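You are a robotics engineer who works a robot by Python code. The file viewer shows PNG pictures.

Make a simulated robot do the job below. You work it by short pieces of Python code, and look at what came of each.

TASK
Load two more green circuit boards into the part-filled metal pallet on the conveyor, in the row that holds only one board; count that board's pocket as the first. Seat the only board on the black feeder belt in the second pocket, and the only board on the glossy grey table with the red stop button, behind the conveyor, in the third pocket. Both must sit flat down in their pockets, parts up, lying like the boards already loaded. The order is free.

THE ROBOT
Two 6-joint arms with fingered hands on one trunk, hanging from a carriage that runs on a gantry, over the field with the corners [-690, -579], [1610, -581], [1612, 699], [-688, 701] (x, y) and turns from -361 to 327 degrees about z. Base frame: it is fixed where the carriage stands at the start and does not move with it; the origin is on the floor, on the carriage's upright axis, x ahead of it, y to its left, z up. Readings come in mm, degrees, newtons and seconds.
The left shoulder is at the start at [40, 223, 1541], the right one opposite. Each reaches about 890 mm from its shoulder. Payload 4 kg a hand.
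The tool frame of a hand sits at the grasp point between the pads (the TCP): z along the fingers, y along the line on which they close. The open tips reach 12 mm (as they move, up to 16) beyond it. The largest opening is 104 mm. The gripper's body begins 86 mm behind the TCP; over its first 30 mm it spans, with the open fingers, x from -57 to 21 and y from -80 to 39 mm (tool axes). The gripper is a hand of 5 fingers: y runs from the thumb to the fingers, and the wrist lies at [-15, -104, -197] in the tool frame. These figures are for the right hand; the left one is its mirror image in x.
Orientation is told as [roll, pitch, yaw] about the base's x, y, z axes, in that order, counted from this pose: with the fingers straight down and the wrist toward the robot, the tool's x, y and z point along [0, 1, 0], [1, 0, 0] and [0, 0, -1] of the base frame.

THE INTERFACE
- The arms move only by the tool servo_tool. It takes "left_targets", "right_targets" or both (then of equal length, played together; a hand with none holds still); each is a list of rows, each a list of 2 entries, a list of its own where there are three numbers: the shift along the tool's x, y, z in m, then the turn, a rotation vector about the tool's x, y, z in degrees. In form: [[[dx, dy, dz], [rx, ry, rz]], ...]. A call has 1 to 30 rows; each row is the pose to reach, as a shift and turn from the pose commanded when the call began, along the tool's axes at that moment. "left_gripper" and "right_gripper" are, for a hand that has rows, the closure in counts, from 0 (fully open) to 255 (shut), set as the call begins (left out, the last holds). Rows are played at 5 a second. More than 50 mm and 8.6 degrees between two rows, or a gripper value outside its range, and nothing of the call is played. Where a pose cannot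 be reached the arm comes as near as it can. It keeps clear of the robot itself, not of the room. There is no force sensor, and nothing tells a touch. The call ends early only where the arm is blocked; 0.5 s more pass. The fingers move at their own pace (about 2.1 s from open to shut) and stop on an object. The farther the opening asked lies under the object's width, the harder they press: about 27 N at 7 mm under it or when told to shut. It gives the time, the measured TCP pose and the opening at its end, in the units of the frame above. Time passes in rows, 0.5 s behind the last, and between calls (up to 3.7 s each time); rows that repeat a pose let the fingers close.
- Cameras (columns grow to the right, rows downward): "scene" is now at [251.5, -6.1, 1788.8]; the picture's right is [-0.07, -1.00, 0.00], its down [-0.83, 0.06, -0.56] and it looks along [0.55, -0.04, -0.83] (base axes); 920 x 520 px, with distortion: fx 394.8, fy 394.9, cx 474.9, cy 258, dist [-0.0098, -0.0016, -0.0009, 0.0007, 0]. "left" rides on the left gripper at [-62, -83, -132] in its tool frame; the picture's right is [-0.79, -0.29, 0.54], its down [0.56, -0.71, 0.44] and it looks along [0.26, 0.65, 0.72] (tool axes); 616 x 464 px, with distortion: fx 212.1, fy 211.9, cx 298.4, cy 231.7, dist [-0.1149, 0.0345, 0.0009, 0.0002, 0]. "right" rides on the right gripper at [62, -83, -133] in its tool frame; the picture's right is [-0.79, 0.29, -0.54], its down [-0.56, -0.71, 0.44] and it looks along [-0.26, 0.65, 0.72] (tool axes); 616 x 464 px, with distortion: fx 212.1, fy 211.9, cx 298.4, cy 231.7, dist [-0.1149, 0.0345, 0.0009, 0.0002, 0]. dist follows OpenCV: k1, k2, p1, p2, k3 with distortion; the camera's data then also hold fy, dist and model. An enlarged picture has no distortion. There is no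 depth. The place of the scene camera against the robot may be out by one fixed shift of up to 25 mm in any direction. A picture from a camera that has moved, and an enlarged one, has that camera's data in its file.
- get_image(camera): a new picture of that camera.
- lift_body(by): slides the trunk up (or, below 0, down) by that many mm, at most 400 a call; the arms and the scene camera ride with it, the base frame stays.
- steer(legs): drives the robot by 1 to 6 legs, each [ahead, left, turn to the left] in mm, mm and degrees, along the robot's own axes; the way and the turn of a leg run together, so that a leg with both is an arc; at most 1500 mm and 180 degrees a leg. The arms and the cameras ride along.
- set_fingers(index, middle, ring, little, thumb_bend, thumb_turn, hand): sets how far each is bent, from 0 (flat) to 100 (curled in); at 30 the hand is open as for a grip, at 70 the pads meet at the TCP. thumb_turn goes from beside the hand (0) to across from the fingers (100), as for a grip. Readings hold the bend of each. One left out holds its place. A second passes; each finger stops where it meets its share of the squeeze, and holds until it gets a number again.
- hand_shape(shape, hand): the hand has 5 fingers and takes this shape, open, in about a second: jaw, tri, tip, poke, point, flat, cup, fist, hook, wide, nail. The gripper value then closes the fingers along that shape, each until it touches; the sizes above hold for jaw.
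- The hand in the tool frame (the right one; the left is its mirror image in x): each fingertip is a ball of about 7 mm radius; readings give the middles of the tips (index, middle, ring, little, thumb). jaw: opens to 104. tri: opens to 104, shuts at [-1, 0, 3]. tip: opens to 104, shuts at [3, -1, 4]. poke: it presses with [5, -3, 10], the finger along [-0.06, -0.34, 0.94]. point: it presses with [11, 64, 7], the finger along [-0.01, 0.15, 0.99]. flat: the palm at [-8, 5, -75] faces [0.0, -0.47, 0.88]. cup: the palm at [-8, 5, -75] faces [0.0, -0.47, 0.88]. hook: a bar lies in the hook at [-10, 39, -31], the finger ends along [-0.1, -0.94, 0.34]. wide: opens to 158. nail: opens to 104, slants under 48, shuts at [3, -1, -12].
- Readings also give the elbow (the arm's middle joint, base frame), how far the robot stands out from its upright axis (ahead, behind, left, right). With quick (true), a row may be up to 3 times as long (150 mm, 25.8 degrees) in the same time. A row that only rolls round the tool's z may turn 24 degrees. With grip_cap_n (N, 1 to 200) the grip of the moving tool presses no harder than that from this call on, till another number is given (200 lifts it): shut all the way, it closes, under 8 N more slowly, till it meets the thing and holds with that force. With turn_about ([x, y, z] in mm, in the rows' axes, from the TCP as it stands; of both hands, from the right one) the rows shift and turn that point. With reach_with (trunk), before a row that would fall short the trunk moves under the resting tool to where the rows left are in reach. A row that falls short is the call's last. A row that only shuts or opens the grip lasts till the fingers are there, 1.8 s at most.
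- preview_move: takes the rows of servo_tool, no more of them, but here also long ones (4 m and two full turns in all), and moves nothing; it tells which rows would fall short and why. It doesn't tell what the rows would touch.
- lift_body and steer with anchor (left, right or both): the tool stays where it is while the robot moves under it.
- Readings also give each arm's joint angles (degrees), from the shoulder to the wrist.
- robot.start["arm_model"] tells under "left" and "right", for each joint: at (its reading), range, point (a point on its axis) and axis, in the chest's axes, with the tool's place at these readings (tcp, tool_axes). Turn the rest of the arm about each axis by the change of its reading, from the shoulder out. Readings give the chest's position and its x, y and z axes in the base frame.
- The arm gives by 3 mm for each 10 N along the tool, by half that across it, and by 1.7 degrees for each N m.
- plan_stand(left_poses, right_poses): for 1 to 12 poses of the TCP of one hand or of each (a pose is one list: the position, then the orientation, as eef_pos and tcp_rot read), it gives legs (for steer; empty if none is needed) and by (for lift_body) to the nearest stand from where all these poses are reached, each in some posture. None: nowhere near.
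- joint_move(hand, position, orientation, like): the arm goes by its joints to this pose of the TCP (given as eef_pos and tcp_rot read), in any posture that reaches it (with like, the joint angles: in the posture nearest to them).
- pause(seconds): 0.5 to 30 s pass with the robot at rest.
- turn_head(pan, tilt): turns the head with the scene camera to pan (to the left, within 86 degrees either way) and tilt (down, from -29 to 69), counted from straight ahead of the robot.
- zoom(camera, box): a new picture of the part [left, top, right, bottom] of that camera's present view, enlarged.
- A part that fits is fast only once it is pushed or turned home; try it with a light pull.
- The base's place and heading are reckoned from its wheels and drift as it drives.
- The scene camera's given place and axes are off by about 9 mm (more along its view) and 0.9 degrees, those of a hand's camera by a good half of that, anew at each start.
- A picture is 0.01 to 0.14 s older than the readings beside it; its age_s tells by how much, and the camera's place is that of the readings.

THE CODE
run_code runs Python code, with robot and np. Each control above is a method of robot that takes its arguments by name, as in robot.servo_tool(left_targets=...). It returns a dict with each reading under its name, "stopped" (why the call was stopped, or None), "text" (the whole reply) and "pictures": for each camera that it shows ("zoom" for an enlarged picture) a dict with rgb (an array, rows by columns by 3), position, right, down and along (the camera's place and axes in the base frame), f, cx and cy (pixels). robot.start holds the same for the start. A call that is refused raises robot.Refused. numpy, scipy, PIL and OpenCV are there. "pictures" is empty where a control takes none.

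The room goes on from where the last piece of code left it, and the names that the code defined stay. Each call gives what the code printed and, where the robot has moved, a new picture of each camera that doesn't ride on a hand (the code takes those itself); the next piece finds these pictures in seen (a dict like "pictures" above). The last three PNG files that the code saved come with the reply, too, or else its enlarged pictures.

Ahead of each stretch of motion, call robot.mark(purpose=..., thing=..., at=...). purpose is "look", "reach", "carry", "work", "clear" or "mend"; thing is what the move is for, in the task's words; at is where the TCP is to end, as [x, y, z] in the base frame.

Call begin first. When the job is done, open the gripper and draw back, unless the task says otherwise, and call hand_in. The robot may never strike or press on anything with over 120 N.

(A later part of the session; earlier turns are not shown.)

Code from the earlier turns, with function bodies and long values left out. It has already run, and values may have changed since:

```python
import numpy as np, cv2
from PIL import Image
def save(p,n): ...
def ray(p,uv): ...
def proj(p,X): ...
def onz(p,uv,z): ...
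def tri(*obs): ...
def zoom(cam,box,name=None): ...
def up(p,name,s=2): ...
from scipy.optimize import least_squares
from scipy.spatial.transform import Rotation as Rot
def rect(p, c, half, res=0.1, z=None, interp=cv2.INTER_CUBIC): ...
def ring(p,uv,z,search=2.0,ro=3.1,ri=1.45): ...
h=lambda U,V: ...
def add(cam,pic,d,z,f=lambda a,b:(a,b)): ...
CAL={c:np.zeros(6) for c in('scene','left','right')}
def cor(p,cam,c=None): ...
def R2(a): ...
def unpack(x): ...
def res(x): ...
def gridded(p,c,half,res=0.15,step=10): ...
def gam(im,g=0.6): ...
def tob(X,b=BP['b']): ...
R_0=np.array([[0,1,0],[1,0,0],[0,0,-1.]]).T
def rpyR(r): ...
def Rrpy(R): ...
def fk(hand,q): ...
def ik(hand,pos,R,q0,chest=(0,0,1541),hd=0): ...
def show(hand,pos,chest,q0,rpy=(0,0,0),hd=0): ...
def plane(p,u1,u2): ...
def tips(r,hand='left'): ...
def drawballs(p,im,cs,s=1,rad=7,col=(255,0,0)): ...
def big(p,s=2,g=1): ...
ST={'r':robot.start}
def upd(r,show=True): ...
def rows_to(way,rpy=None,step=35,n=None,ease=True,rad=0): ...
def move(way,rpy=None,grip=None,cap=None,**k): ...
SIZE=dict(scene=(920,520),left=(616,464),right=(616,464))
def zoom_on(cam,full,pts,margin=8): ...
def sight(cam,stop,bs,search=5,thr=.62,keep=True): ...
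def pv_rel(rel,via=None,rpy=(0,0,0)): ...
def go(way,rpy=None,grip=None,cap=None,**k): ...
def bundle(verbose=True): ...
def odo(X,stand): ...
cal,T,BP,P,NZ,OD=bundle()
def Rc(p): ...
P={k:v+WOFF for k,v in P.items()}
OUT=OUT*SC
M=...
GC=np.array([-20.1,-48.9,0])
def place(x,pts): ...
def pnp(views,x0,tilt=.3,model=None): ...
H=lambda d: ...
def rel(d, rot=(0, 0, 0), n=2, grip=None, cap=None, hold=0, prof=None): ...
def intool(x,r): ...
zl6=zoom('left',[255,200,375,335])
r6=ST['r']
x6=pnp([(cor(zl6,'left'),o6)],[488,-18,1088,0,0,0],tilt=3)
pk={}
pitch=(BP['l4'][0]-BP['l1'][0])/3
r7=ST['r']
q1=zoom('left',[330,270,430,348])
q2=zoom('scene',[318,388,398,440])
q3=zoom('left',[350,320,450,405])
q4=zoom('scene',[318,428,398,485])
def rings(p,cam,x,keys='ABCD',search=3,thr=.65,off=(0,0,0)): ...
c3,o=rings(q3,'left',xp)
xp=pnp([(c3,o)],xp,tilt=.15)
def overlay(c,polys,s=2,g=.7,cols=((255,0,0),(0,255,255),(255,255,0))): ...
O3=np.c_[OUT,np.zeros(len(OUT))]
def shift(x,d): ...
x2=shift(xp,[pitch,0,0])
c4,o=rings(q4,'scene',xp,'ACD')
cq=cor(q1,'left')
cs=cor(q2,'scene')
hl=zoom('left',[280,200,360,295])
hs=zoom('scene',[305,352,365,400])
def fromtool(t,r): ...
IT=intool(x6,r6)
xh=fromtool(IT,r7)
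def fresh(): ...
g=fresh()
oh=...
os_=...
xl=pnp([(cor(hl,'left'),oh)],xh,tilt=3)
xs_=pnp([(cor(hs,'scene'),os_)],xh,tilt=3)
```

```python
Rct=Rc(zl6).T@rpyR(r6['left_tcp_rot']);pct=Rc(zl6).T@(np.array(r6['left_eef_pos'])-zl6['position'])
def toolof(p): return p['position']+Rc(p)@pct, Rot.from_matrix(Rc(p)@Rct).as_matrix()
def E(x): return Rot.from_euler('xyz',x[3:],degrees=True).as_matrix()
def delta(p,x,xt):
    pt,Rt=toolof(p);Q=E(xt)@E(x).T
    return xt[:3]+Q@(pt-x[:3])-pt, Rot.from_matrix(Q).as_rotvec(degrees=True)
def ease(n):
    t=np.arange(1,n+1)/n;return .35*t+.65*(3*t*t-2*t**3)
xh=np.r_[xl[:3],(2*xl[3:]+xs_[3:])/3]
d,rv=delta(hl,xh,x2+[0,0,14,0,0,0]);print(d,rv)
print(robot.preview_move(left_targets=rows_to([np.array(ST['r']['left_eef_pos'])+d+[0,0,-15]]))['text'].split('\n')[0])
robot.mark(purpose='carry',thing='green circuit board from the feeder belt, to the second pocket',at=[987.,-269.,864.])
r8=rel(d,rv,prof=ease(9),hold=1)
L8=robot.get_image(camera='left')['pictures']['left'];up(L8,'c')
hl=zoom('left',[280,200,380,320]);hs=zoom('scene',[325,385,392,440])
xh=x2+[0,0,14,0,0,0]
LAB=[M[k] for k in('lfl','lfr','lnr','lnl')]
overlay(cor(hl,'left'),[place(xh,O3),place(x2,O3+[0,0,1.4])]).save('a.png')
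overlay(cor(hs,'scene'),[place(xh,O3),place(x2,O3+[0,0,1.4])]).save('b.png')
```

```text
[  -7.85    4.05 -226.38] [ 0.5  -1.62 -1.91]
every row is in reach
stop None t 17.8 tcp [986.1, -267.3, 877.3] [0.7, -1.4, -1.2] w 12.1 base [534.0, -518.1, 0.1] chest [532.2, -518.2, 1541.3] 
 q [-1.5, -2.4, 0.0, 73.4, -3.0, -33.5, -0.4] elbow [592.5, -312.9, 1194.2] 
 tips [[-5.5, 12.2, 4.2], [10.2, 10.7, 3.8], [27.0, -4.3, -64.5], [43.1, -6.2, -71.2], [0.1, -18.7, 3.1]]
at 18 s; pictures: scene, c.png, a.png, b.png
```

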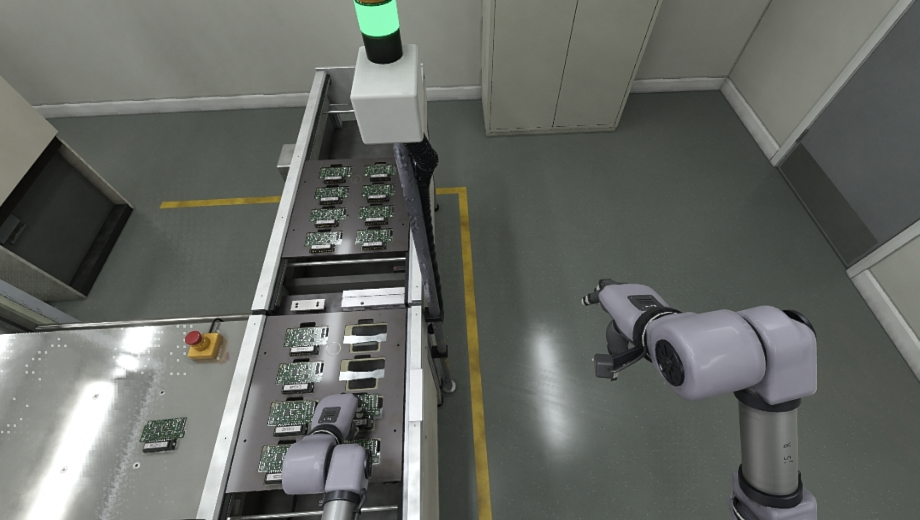

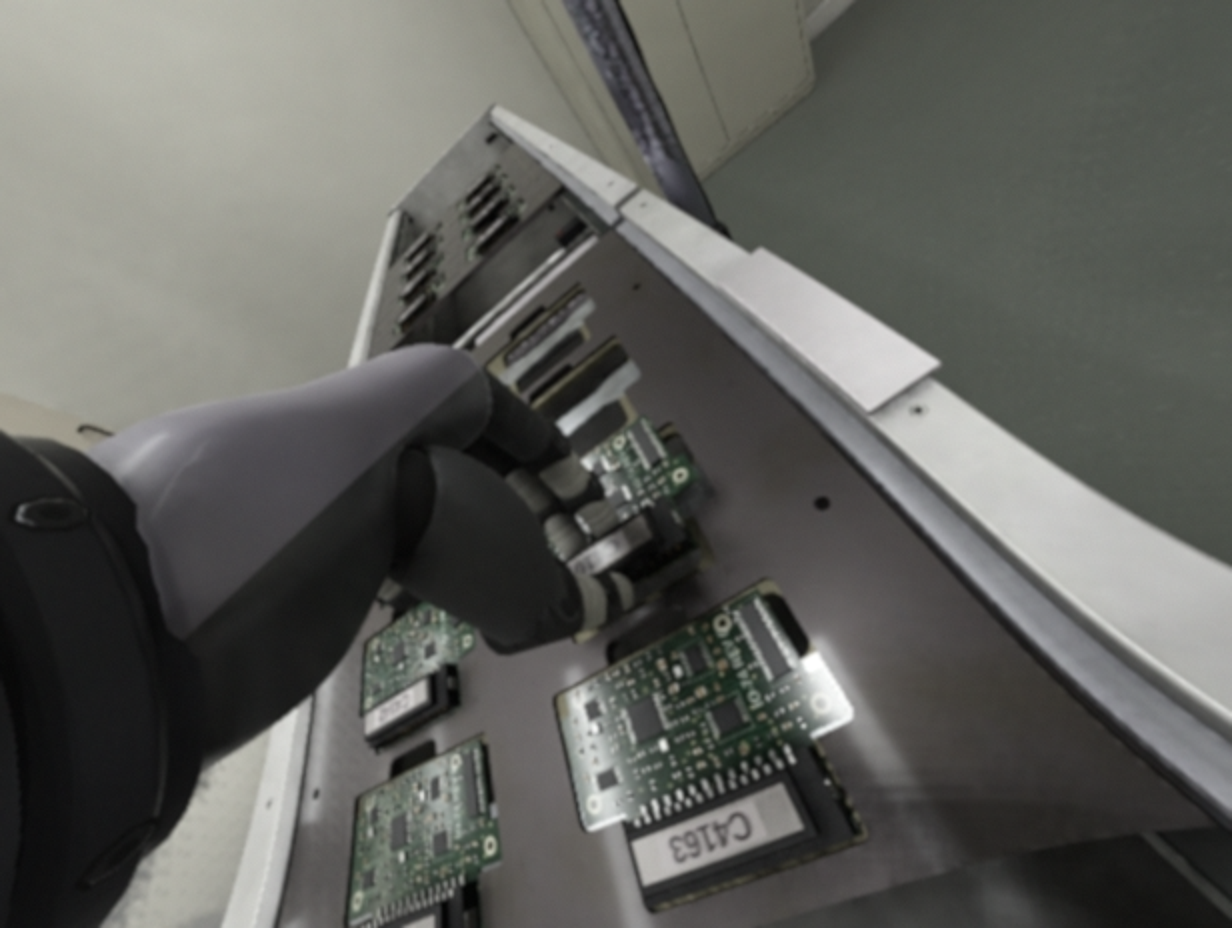

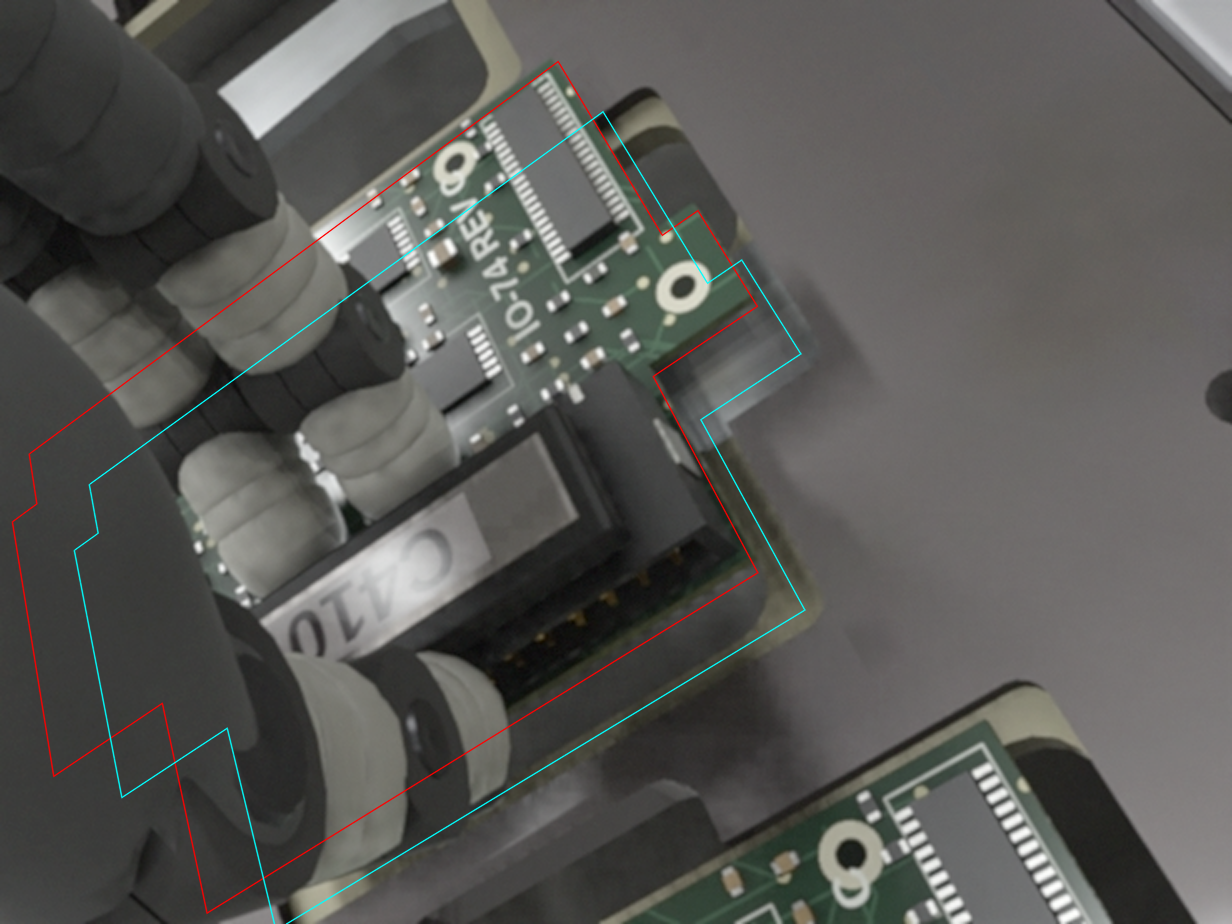

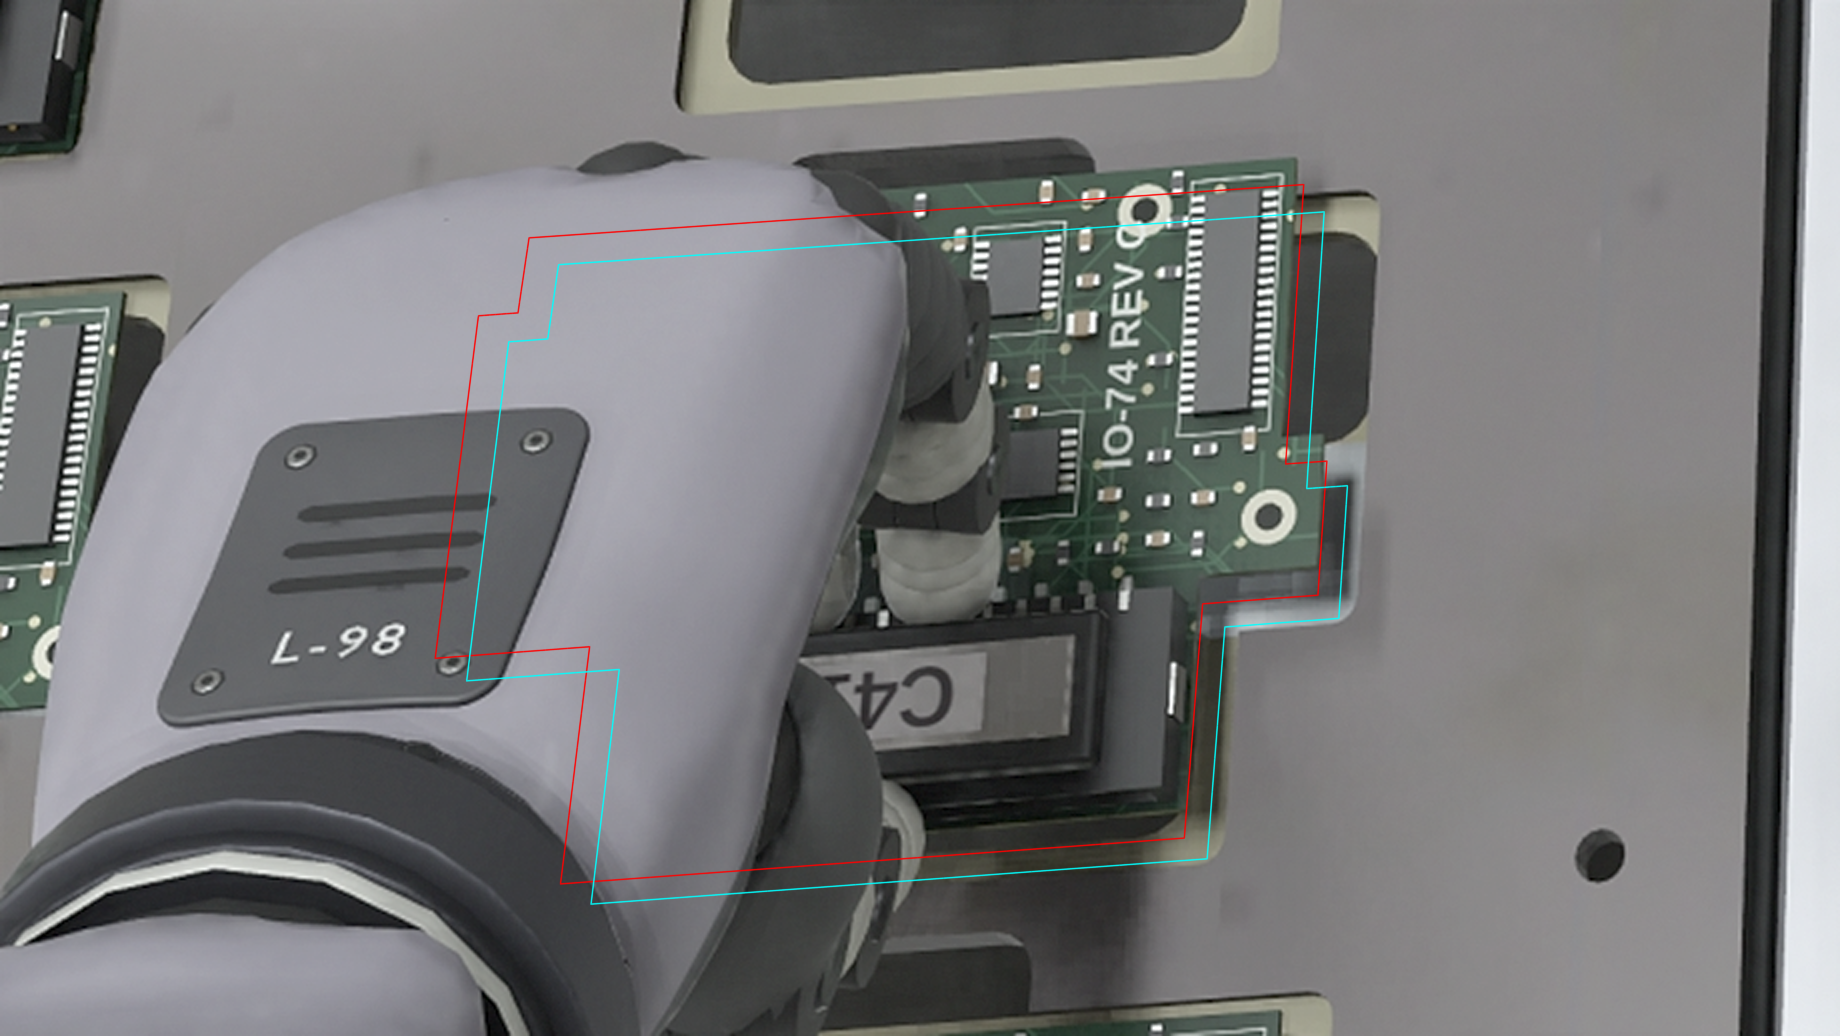

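```python
# pallet landmarks in the present frame
PL={}
a_=xp[5]-BP['p1'][2]
for b in('p1','l1','l2','l3','l4'):
    for k in 'ABCD':
        PL[b+k]=np.r_[place(xp,[M['B']])[0][:2]+R2(a_)@(P[b+k][:2]-P['p1B'][:2]),xp[2]]
for k in('hR1','hR2','hM'):
    PL[k]=np.r_[place(xp,[M['B']])[0][:2]+R2(a_)@(P[k][:2]-P['p1B'][:2]),xp[2]+P[k][2]-P['p1B'][2]];print(k,PL[k])
def register(cam,keys,c0=None,search=4,thr=.72,extra=()):
    full=robot.get_image(camera=cam)['pictures'][cam];c0=CAL[cam].copy() if c0 is None else c0;obs=list(extra);W,Hh=SIZE[cam]
    for k in keys:
        u=proj(cor(full,cam,c0),PL[k])[0]
        if not(15<u[0]<W-15 and 15<u[1]<Hh-15): continue
        w,hh=W/12,Hh/12
        z=zoom(cam,[max(0,u[0]-w),max(0,u[1]-hh),min(W,u[0]+w),min(Hh,u[1]+hh)]);cz=cor(z,cam,c0)
        uv,sc=ring(cz,proj(cz,PL[k])[0],PL[k][2],search)
        if sc>thr: obs.append((z,k,uv))
    sg=np.array([4,4,4,.3,.3,.3])
    def f(c): return np.r_[np.concatenate([(proj(cor(z,cam,c),PL[k])[0]-uv)/.5 for z,k,uv in obs]),(c-c0)/sg]
    q=least_squares(f,c0,loss='soft_l1')
    print(cam,'corr',q.x-CAL[cam],' '.join('%s %.2f'%(k,np.linalg.norm(onz(cor(z,cam,q.x),uv,PL[k][2])-PL[k])) for z,k,uv in obs))
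    return q.x
KL=[b+k for b in('p1','l1','l2') for k in 'ABCD']
KS=['p1C','p1D','l1A','l1B','l2A','l2B','l2C','l3A','l3B','l3C','l3D','l4A','l4B','l4C','l4D']
cL8=register('left',KL);cS8=register('scene',KS)
cl,cs=cor(hl,'left',cL8),cor(hs,'scene',cS8)
oh=H(dict(C=(455,163),D=(682,287),fr=(553,60),tf=(695,208),tn=(752,299),inn=(648,361),lfr=(539,432),lnr=(579,518)))
os_=H(dict(C=(1145,210),D=(1268,516),fr=(1296,158),tf=(1323,435),tn=(1316,566),lfr=(1075,634),lnr=(1066,734)))
x8=pnp([(cl,oh),(cs,os_)],xh,tilt=1);pnp([(cl,oh)],xh,tilt=1)
print('offset',x8-x2)
overlay(cl,[place(x8,O3),place(x2,O3+[0,0,1.4]),place(x8,LAB)]).save('a.png')
overlay(cs,[place(x8,O3),place(x2,O3+[0,0,1.4]),place(x8,LAB)]).save('b.png')
```

```text
hR1 [ 966.21 -347.37  847.6 ]
hR2 [1163.89 -347.8   847.81]
hM [1013.19 -177.57  847.88]
left corr [-1.89 -0.65 -1.71 -0.15  0.02 -0.04] p1B 0.10 p1C 0.02 l1C 0.09 l1D 0.03 l2D 0.05
scene corr [-0.89  0.2  -0.71 -0.04  0.05  0.03] p1D 0.08 l1A 0.05 l1B 0.06 l2A 0.04 l2B 0.14 l2C 0.10 l3A 0.11 l3B 0.08 l3C 0.14 l3D 0.05 l4A 0.14 l4B 0.05 l4C 0.13 l4D 0.07
pose [ 983.61 -266.23  861.4     1.04   -0.33    0.32] sd [0.14 0.13 0.33 0.48 0.17 0.12] rms px 0.78
pose [ 984.21 -265.95  860.91    1.55   -0.47    0.26] sd [0.54 0.17 0.81 0.44 0.25 0.15] rms px 0.89
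offset [ 1.76  0.83 15.02  1.07 -0.32  0.47]
at 18 s; pictures: a.png, b.png
```

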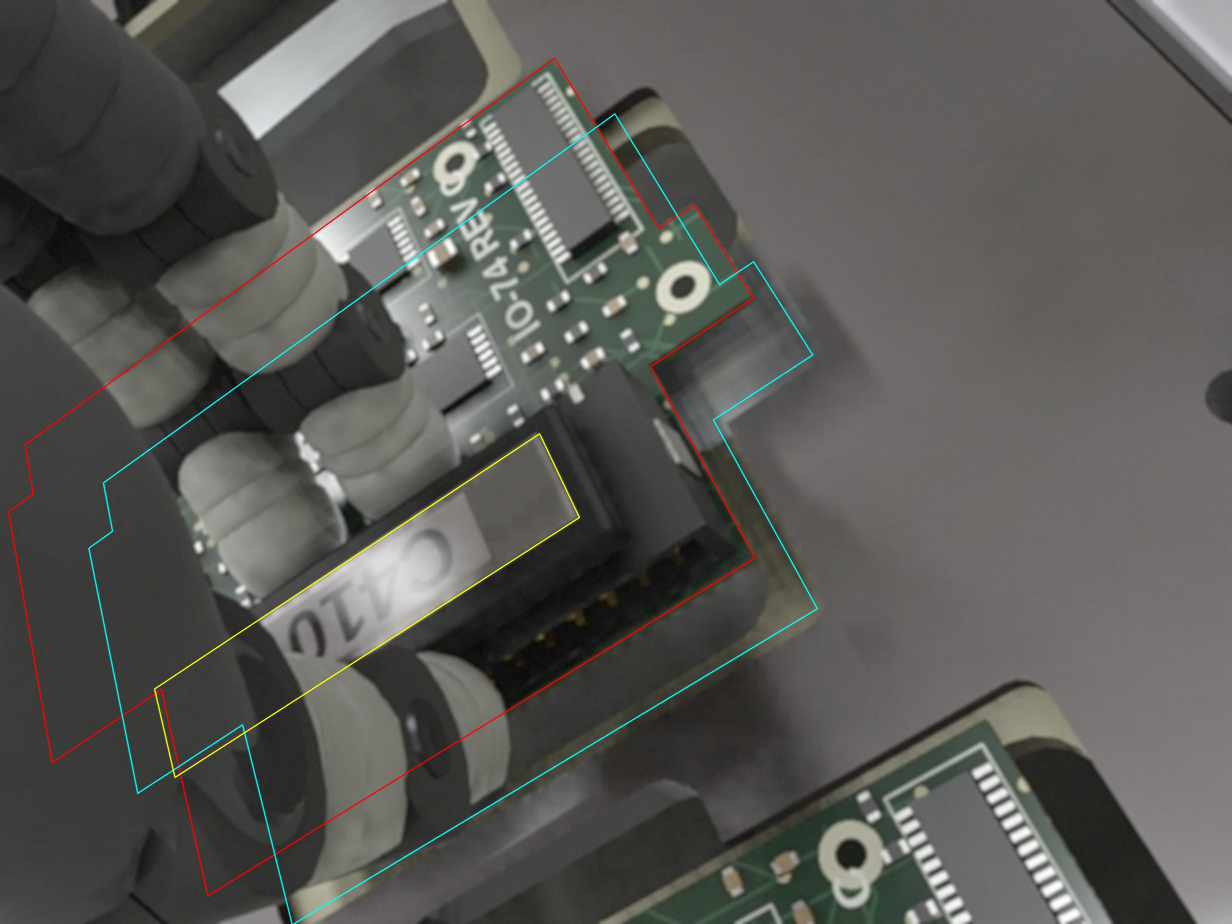

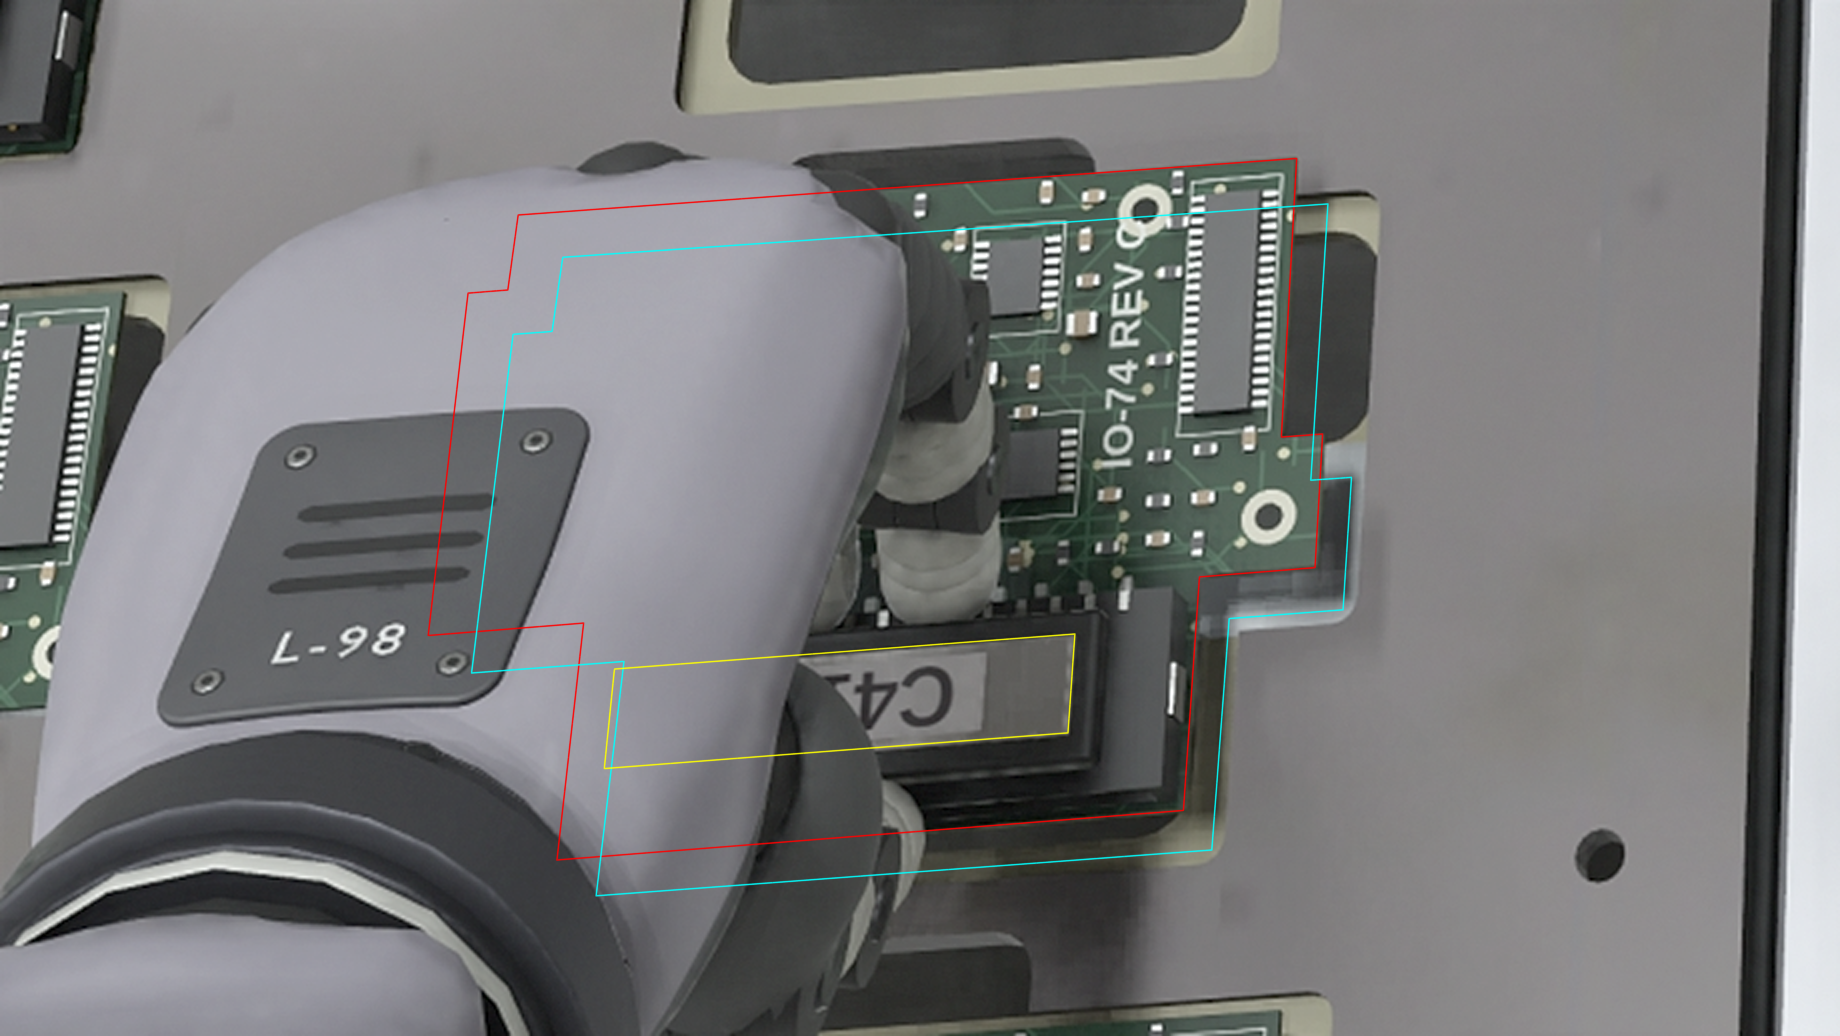

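```python
seat2=x2+[-.3,0,0,0,0,0]
xc=x8.copy();xc[3]=.7
d,rv=delta(hl,xc,seat2+[0,0,4.5,0,0,0]);print(d,rv)
r9=rel(d,rv,prof=[.5,.85,1],hold=1)
def cam_rel(c,x): return Rc(c).T@(x[:3]-c['position']),Rc(c).T@E(x)
def from_cam(c,t): return np.r_[c['position']+Rc(c)@t[0],Rot.from_matrix(Rc(c)@t[1]).as_euler('xyz',degrees=True)]
HC=cam_rel(cl,x8)
def measure(cL,cS,seat,KL,KS,lbox=[280,200,380,320],sbox=[325,385,392,440]):
    global HC
    hl=zoom('left',lbox);hs=zoom('scene',sbox)
    cL=register('left',KL,cL);cS=register('scene',KS,cS)
    cl,cs=cor(hl,'left',cL),cor(hs,'scene',cS)
    x=from_cam(cl,HC);print('rigid offset',x-seat)
    for k in 'CD':
        X=place(x,[M[k]])[0];o=[]
        for c in(cl,cs):
            uv,sc=ring(c,proj(c,X)[0],X[2],3);o.append((c,uv));print(k,'%.2f'%sc,onz(c,uv,X[2])-X,end=' ')
        Y,e=tri(*o);print('stereo vs seat',Y-place(seat,[M[k]])[0],e)
    overlay(cl,[place(x,O3),place(seat,O3+[0,0,1.4]),place(x,LAB)]).save('a.png')
    overlay(cs,[place(x,O3),place(seat,O3+[0,0,1.4]),place(x,LAB)]).save('b.png')
    return x,hl,hs,cL,cS
x9,hl,hs,cL9,cS9=measure(cL8,cS8,seat2,KL,KS)
```

```text
[ -2.    -0.65 -10.49] [-0.73  0.32 -0.48]
stop None t 18.7 tcp [986.4, -268.2, 865.5] [-0.3, -1.3, -1.7] w 12.1 base [534.0, -518.1, 0.1] chest [532.3, -518.2, 1541.3] 
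 q [-0.8, -1.9, 0.0, 70.9, -0.4, -31.8, -2.0] elbow [596.5, -306.1, 1197.3] 
 tips [[-5.5, 12.2, 4.2], [10.2, 10.7, 3.8], [27.0, -4.3, -64.5], [43.1, -6.2, -71.2], [0.1, -18.7, 3.1]]
left corr [-1.07 -0.78 -1.7  -0.17  0.04 -0.02] p1B 0.05 p1C 0.02 l1C 0.19 l1D 0.07 l2B 0.01 l2D 0.12
scene corr [-1.07 -0.05 -1.12 -0.04  0.07  0.01] p1D 0.03 l1A 0.08 l1B 0.06 l2A 0.08 l2B 0.06 l2C 0.10 l3A 0.07 l3B 0.07 l3C 0.16 l3D 0.06 l4A 0.04 l4B 0.08 l4C 0.05 l4D 0.14
rigid offset [ 0.13  0.22  3.78  0.12 -0.17  0.  ]
C 0.84 [0.1 0.1 0. ] C 0.78 [ 0.  -0.1  0. ] stereo vs seat [0.11 0.21 4.  ] [0.1, 0.1]
D 0.90 [ 0.3 -0.1  0. ] D 0.88 [ 0.  -0.3  0. ] stereo vs seat [ 0.06 -0.07  4.19] [0.1, 0.1]
at 19 s; pictures: scene, a.png, b.png
```

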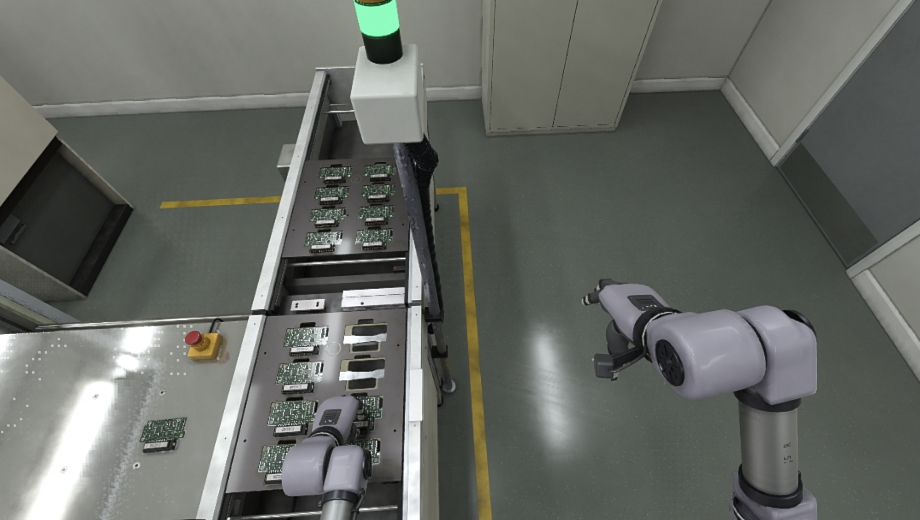

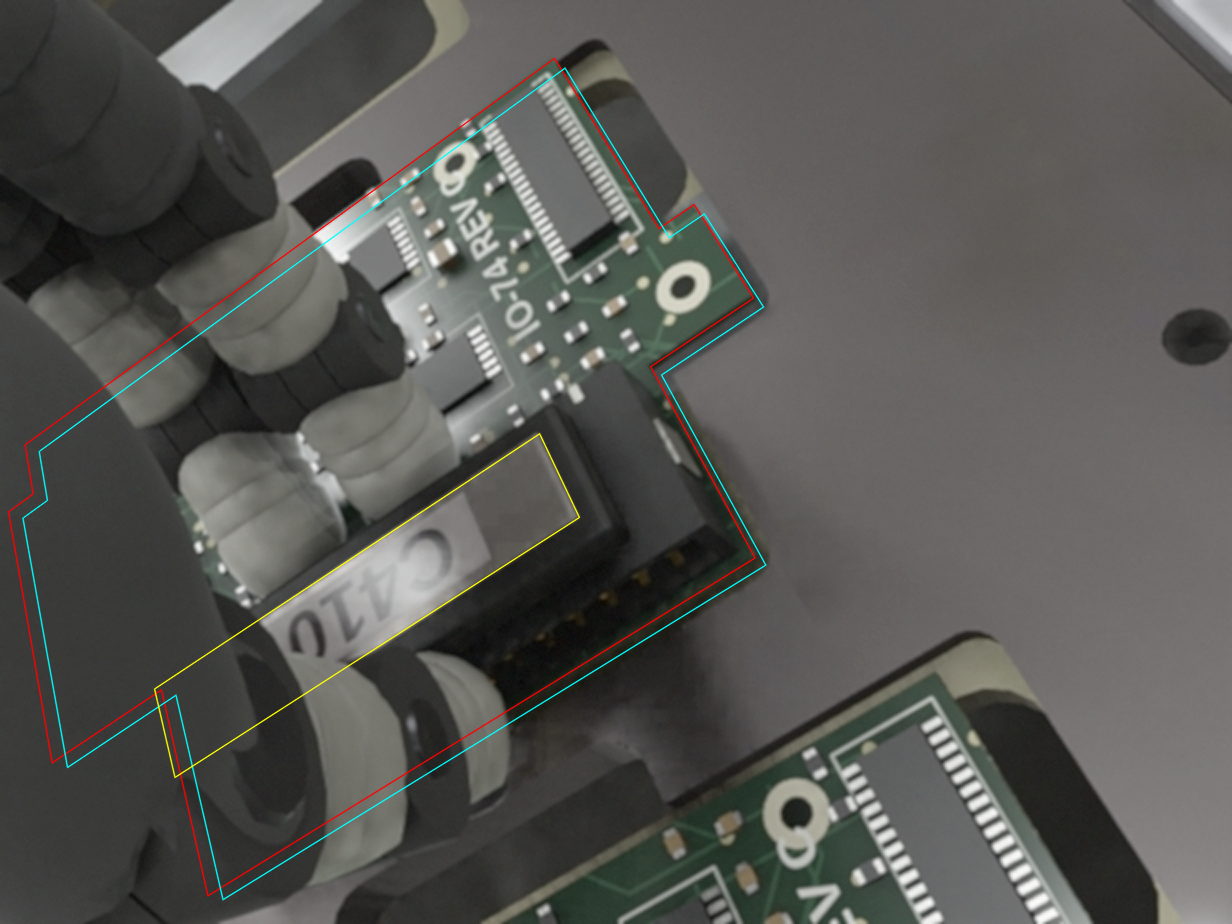

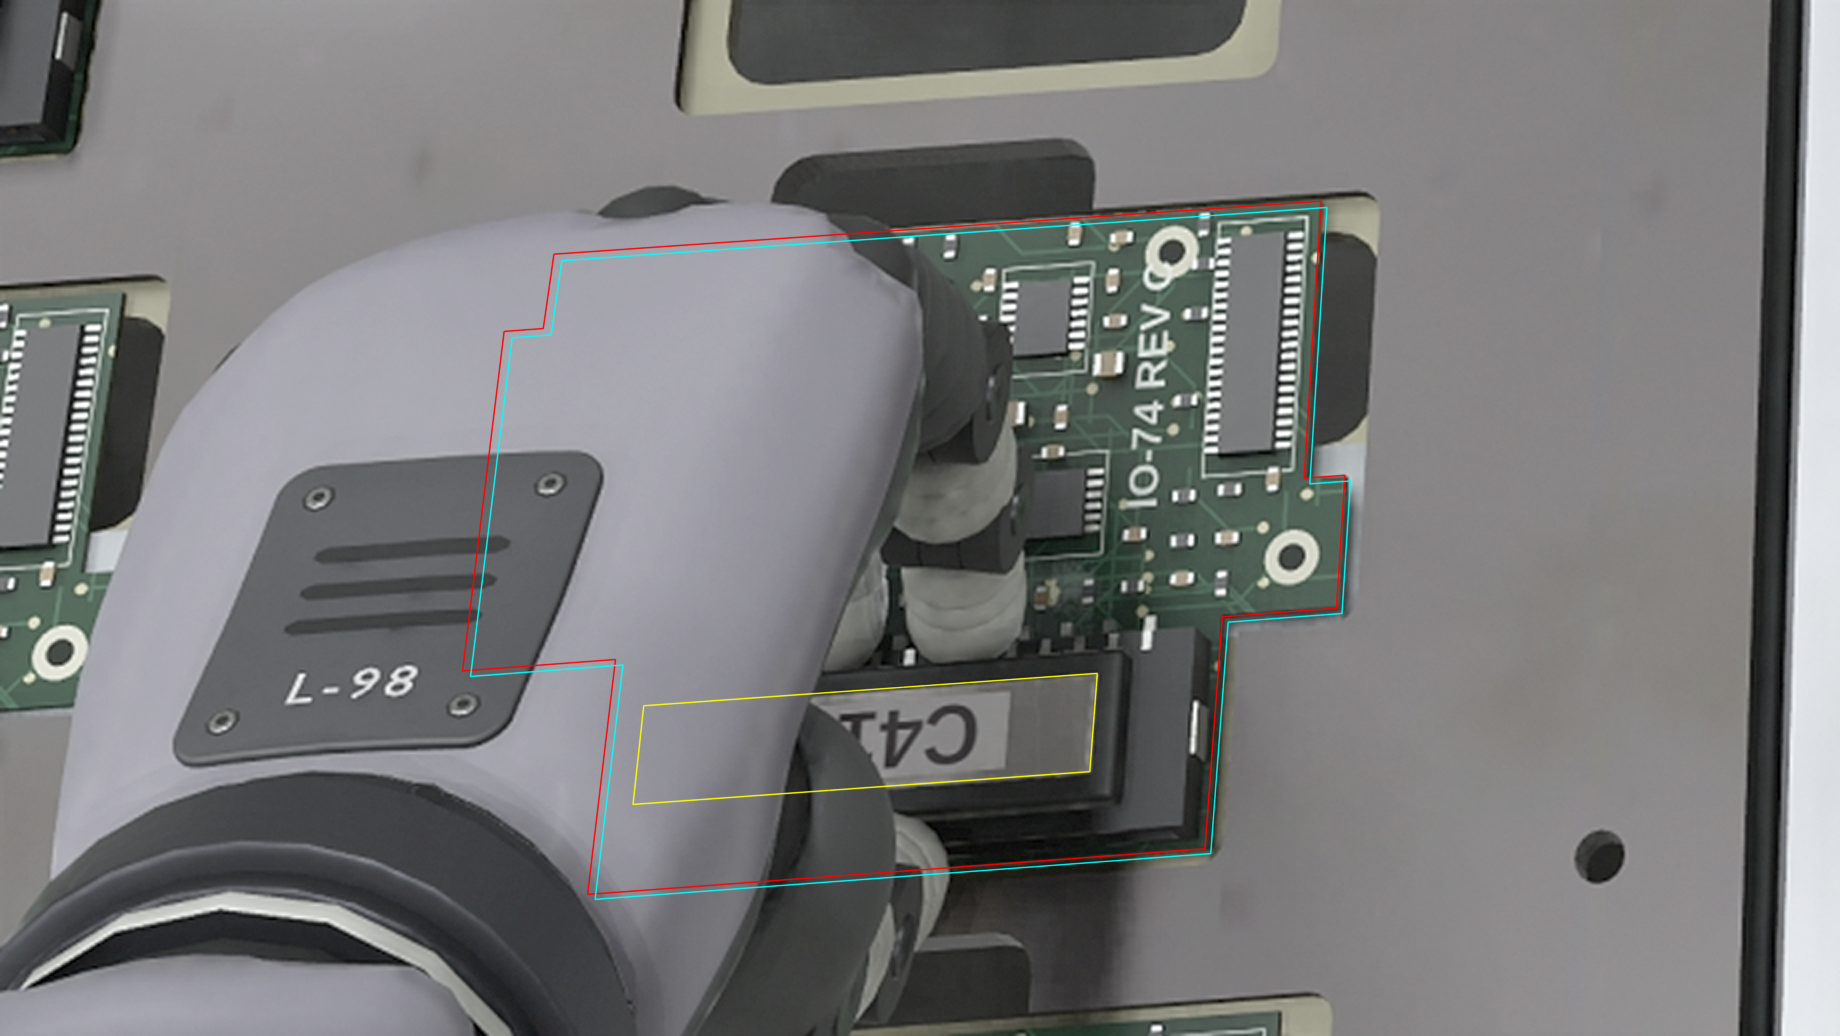

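```python
r10=rel([-.1,-.1,-4.2],prof=[.55,1])
x10,hl,hs,cL10,cS10=measure(cL9,cS9,seat2,KL,KS)
```

```text
stop None t 19.4 tcp [986.6, -268.5, 864.3] [-0.3, -1.3, -1.7] w 12.1 base [534.0, -518.1, 0.1] chest [532.3, -518.2, 1541.4] 
 q [-0.6, -1.9, 0.0, 69.8, -0.4, -31.0, -2.0] elbow [597.9, -307.7, 1196.9] 
 tips [[-5.5, 12.2, 4.2], [10.2, 10.7, 3.8], [27.0, -4.3, -64.5], [43.1, -6.2, -71.2], [0.1, -18.7, 3.1]]
left corr [ 0.04 -0.67 -1.25 -0.19  0.09 -0.01] p1B 0.09 p1C 0.03 l1C 0.21 l1D 0.13 l2B 0.04 l2D 0.17
scene corr [-1.24 -0.11 -0.95 -0.05  0.07  0.02] p1D 0.04 l1A 0.04 l1B 0.06 l2A 0.06 l2B 0.08 l2C 0.06 l3A 0.10 l3B 0.05 l3C 0.11 l3D 0.04 l4A 0.03 l4B 0.08 l4C 0.10 l4D 0.10
rigid offset [ 0.17  0.39  0.04  0.19 -0.15  0.01]
C 0.84 [-0.3  0.2  0. ] C 0.79 [-0.1 -0.1  0. ] stereo vs seat [ 0.21  0.51 -0.2 ] [0.1, 0.1]
D 0.91 [0. 0. 0.] D 0.88 [ 0.  -0.2  0. ] stereo vs seat [ 0.26  0.33 -0.21] [0.1, 0.1]
at 19 s; pictures: scene, a.png, b.png
```

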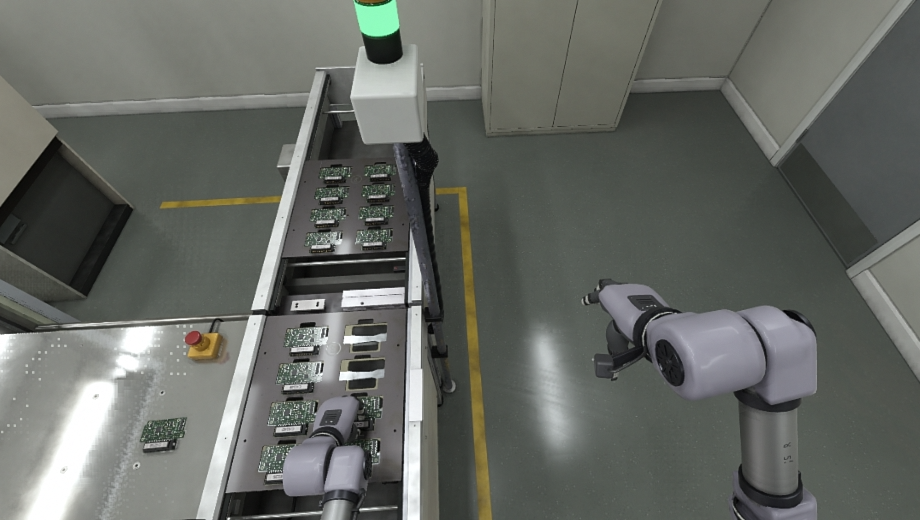

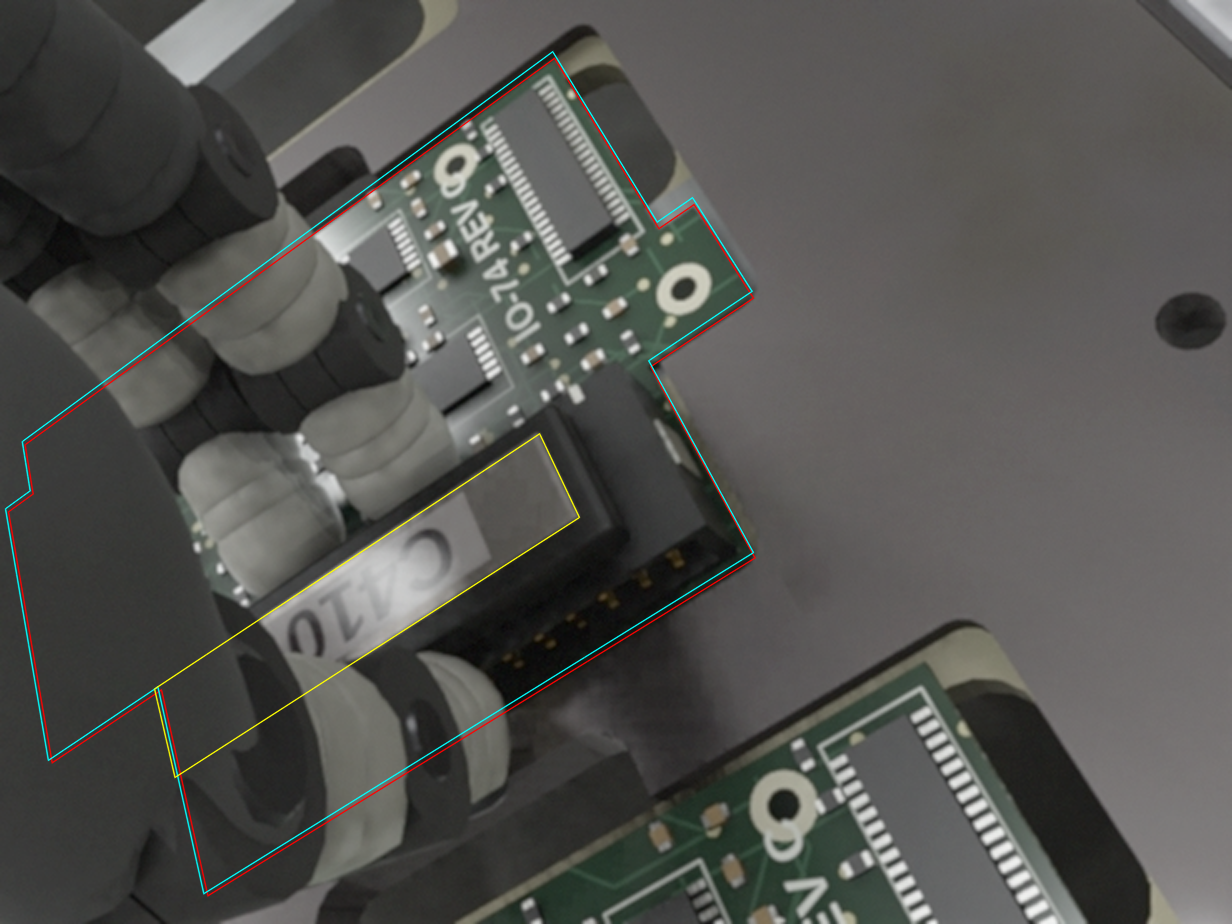

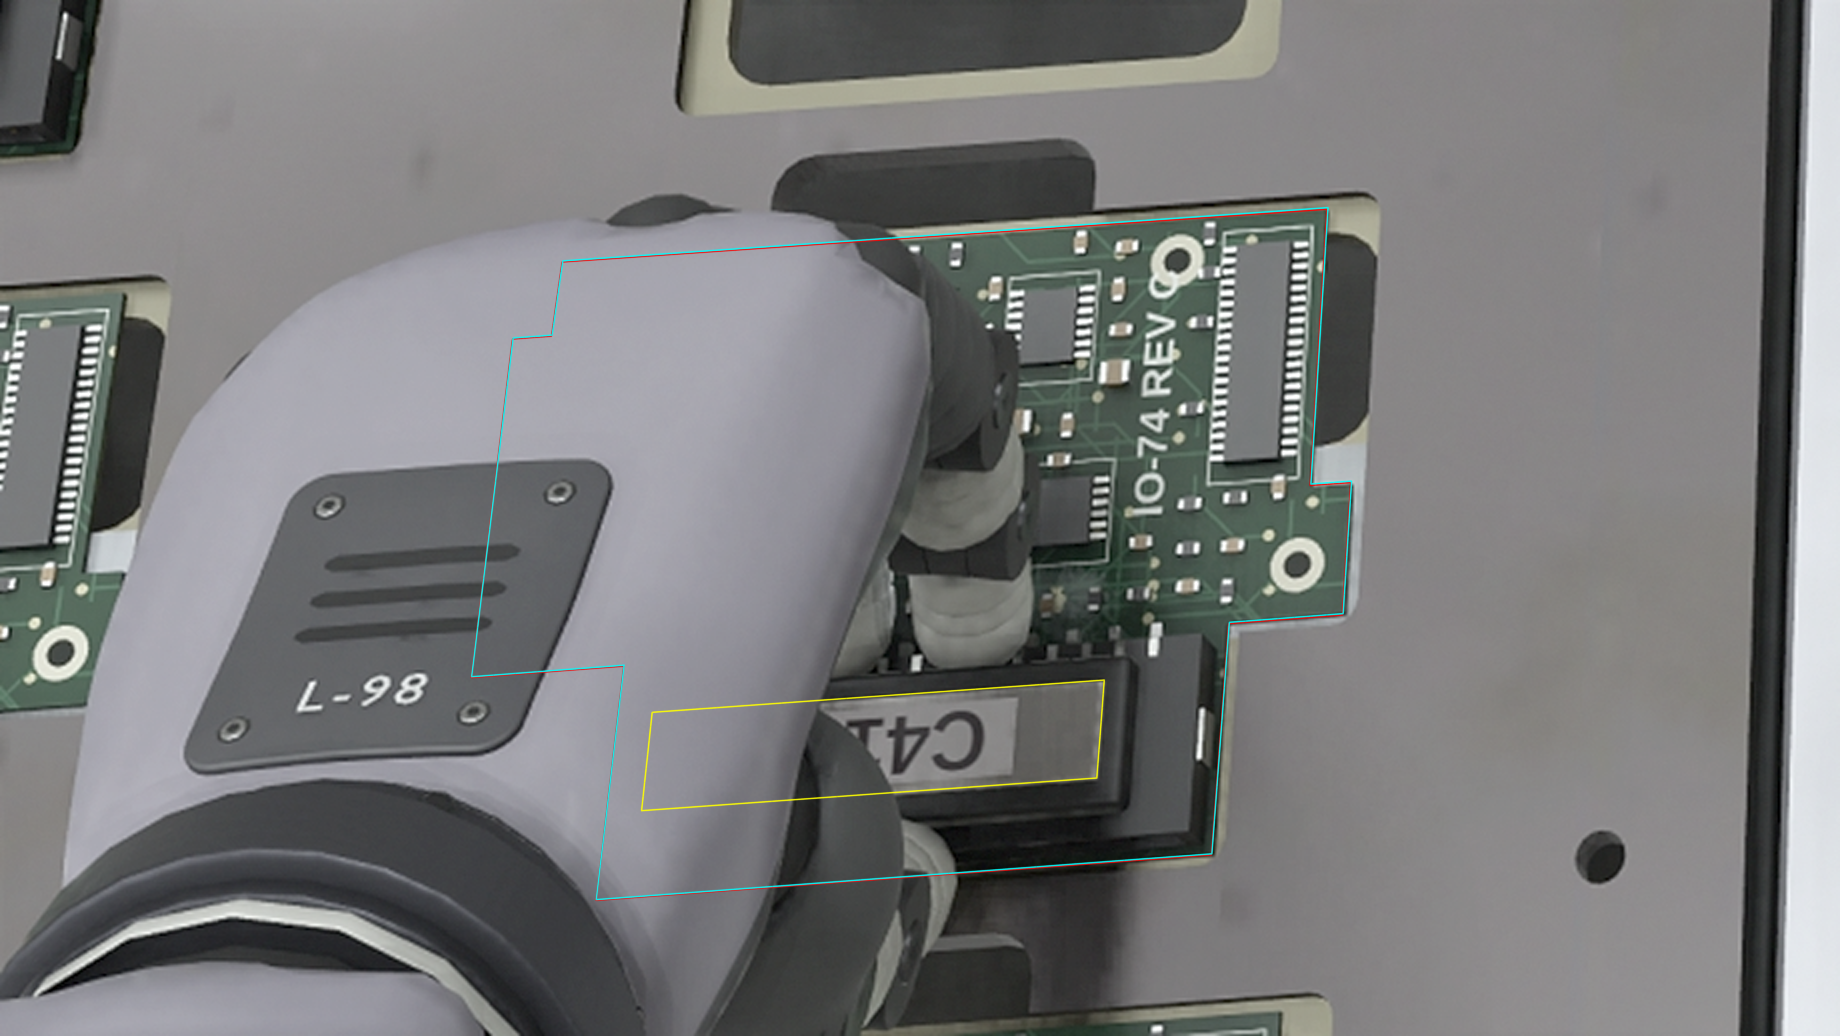

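```python
robot.mark(purpose='clear',thing='green circuit board seated in the second pocket',at=[987.,-215.,945.])
rel([0,0,2],prof=[0,.3,1],grip=170)
p=np.array(ST['r']['left_eef_pos'])
r=go([p+[0,0,45],[987,-215,945]],[0,0,2.0],rad=25,n=6)
cS=register('scene',['p1C','p1D','l3A','l3B','l4A','l4B','l4C','l4D'],cS10);cL=register('left',['p1A','p1B','p1C','p1D','l1A','l1C','l1D'])
fs=robot.get_image(camera='scene')['pictures']['scene'];fl=robot.get_image(camera='left')['pictures']['left']
zs=zoom_on('scene',fs,place(seat2,O3),8);zl=zoom_on('left',fl,place(seat2,O3),10)
def checkseat(seat,views,keys='ABCD'):
    for k in keys:
        X=place(seat,[M[k]])[0];o=[]
        for c in views:
            uv,sc=ring(c,proj(c,X)[0],X[2],3);print(k,'%.2f'%sc,onz(c,uv,X[2])-X,end=' ')
            if sc>.7:o.append((c,uv))
        print('stereo',tri(*o)[0]-X if len(o)>1 else None)
cs,cl=cor(zs,'scene',cS),cor(zl,'left',cL)
checkseat(seat2,[cl,cs])
overlay(cl,[place(seat2,O3)]).save('a.png');overlay(cs,[place(seat2,O3)],1).save('b.png')
```

```text
stop None t 21.5 tcp [986.0, -270.0, 864.5] [-0.3, -1.3, -1.7] w 35.7 base [534.0, -518.1, 0.1] chest [532.3, -518.3, 1541.3] 
 q [-0.7, -2.0, 0.0, 70.3, -0.6, -31.3, -1.9] elbow [597.8, -307.1, 1198.0] 
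 tips [[-7.8, 24.5, 3.5], [9.3, 25.1, 4.2], [26.4, -7.5, -56.1], [41.9, -9.3, -62.0], [0.1, -25.5, 3.2]]
stop None t 23.1 tcp [984.6, -214.8, 945.6] [-0.1, 0.5, 1.8] w 35.7 base [534.0, -518.1, 0.1] chest [532.3, -518.3, 1541.3] 
 q [-4.2, 4.6, 0.0, 89.6, 3.4, -48.8, 2.3] elbow [579.3, -267.7, 1197.1] 
 tips [[-7.8, 24.5, 3.5], [9.3, 25.1, 4.2], [26.4, -7.5, -56.1], [41.9, -9.3, -62.0], [0.1, -25.5, 3.2]]
scene corr [-2.11 -0.29 -1.42 -0.03  0.11 -0.03] p1C 0.01 p1D 0.02 l3A 0.08 l3B 0.11 l4A 0.05 l4B 0.07 l4C 0.10 l4D 0.08
left corr [-0.56 -0.45 -1.2  -0.06  0.03  0.08] p1A 0.06 p1B 0.09 p1C 0.05 p1D 0.03 l1A 0.02 l1D 0.10
A 0.84 [-0.2  0.7  0. ] A 0.84 [-0.2  0.6  0. ] stereo [-0.14  0.69 -0.06]
B 0.92 [-0.2  0.4  0. ] B 0.90 [-0.3  0.3  0. ] stereo [-0.39  0.21  0.34]
C 0.85 [0.2 0.7 0. ] C 0.79 [0.2 0.5 0. ] stereo [ 0.31  0.61 -0.3 ]
D 0.91 [0.4 0.4 0. ] D 0.89 [0.3 0.3 0. ] stereo [ 0.36  0.33 -0.11]
at 23 s; pictures: scene, a.png, b.png
```

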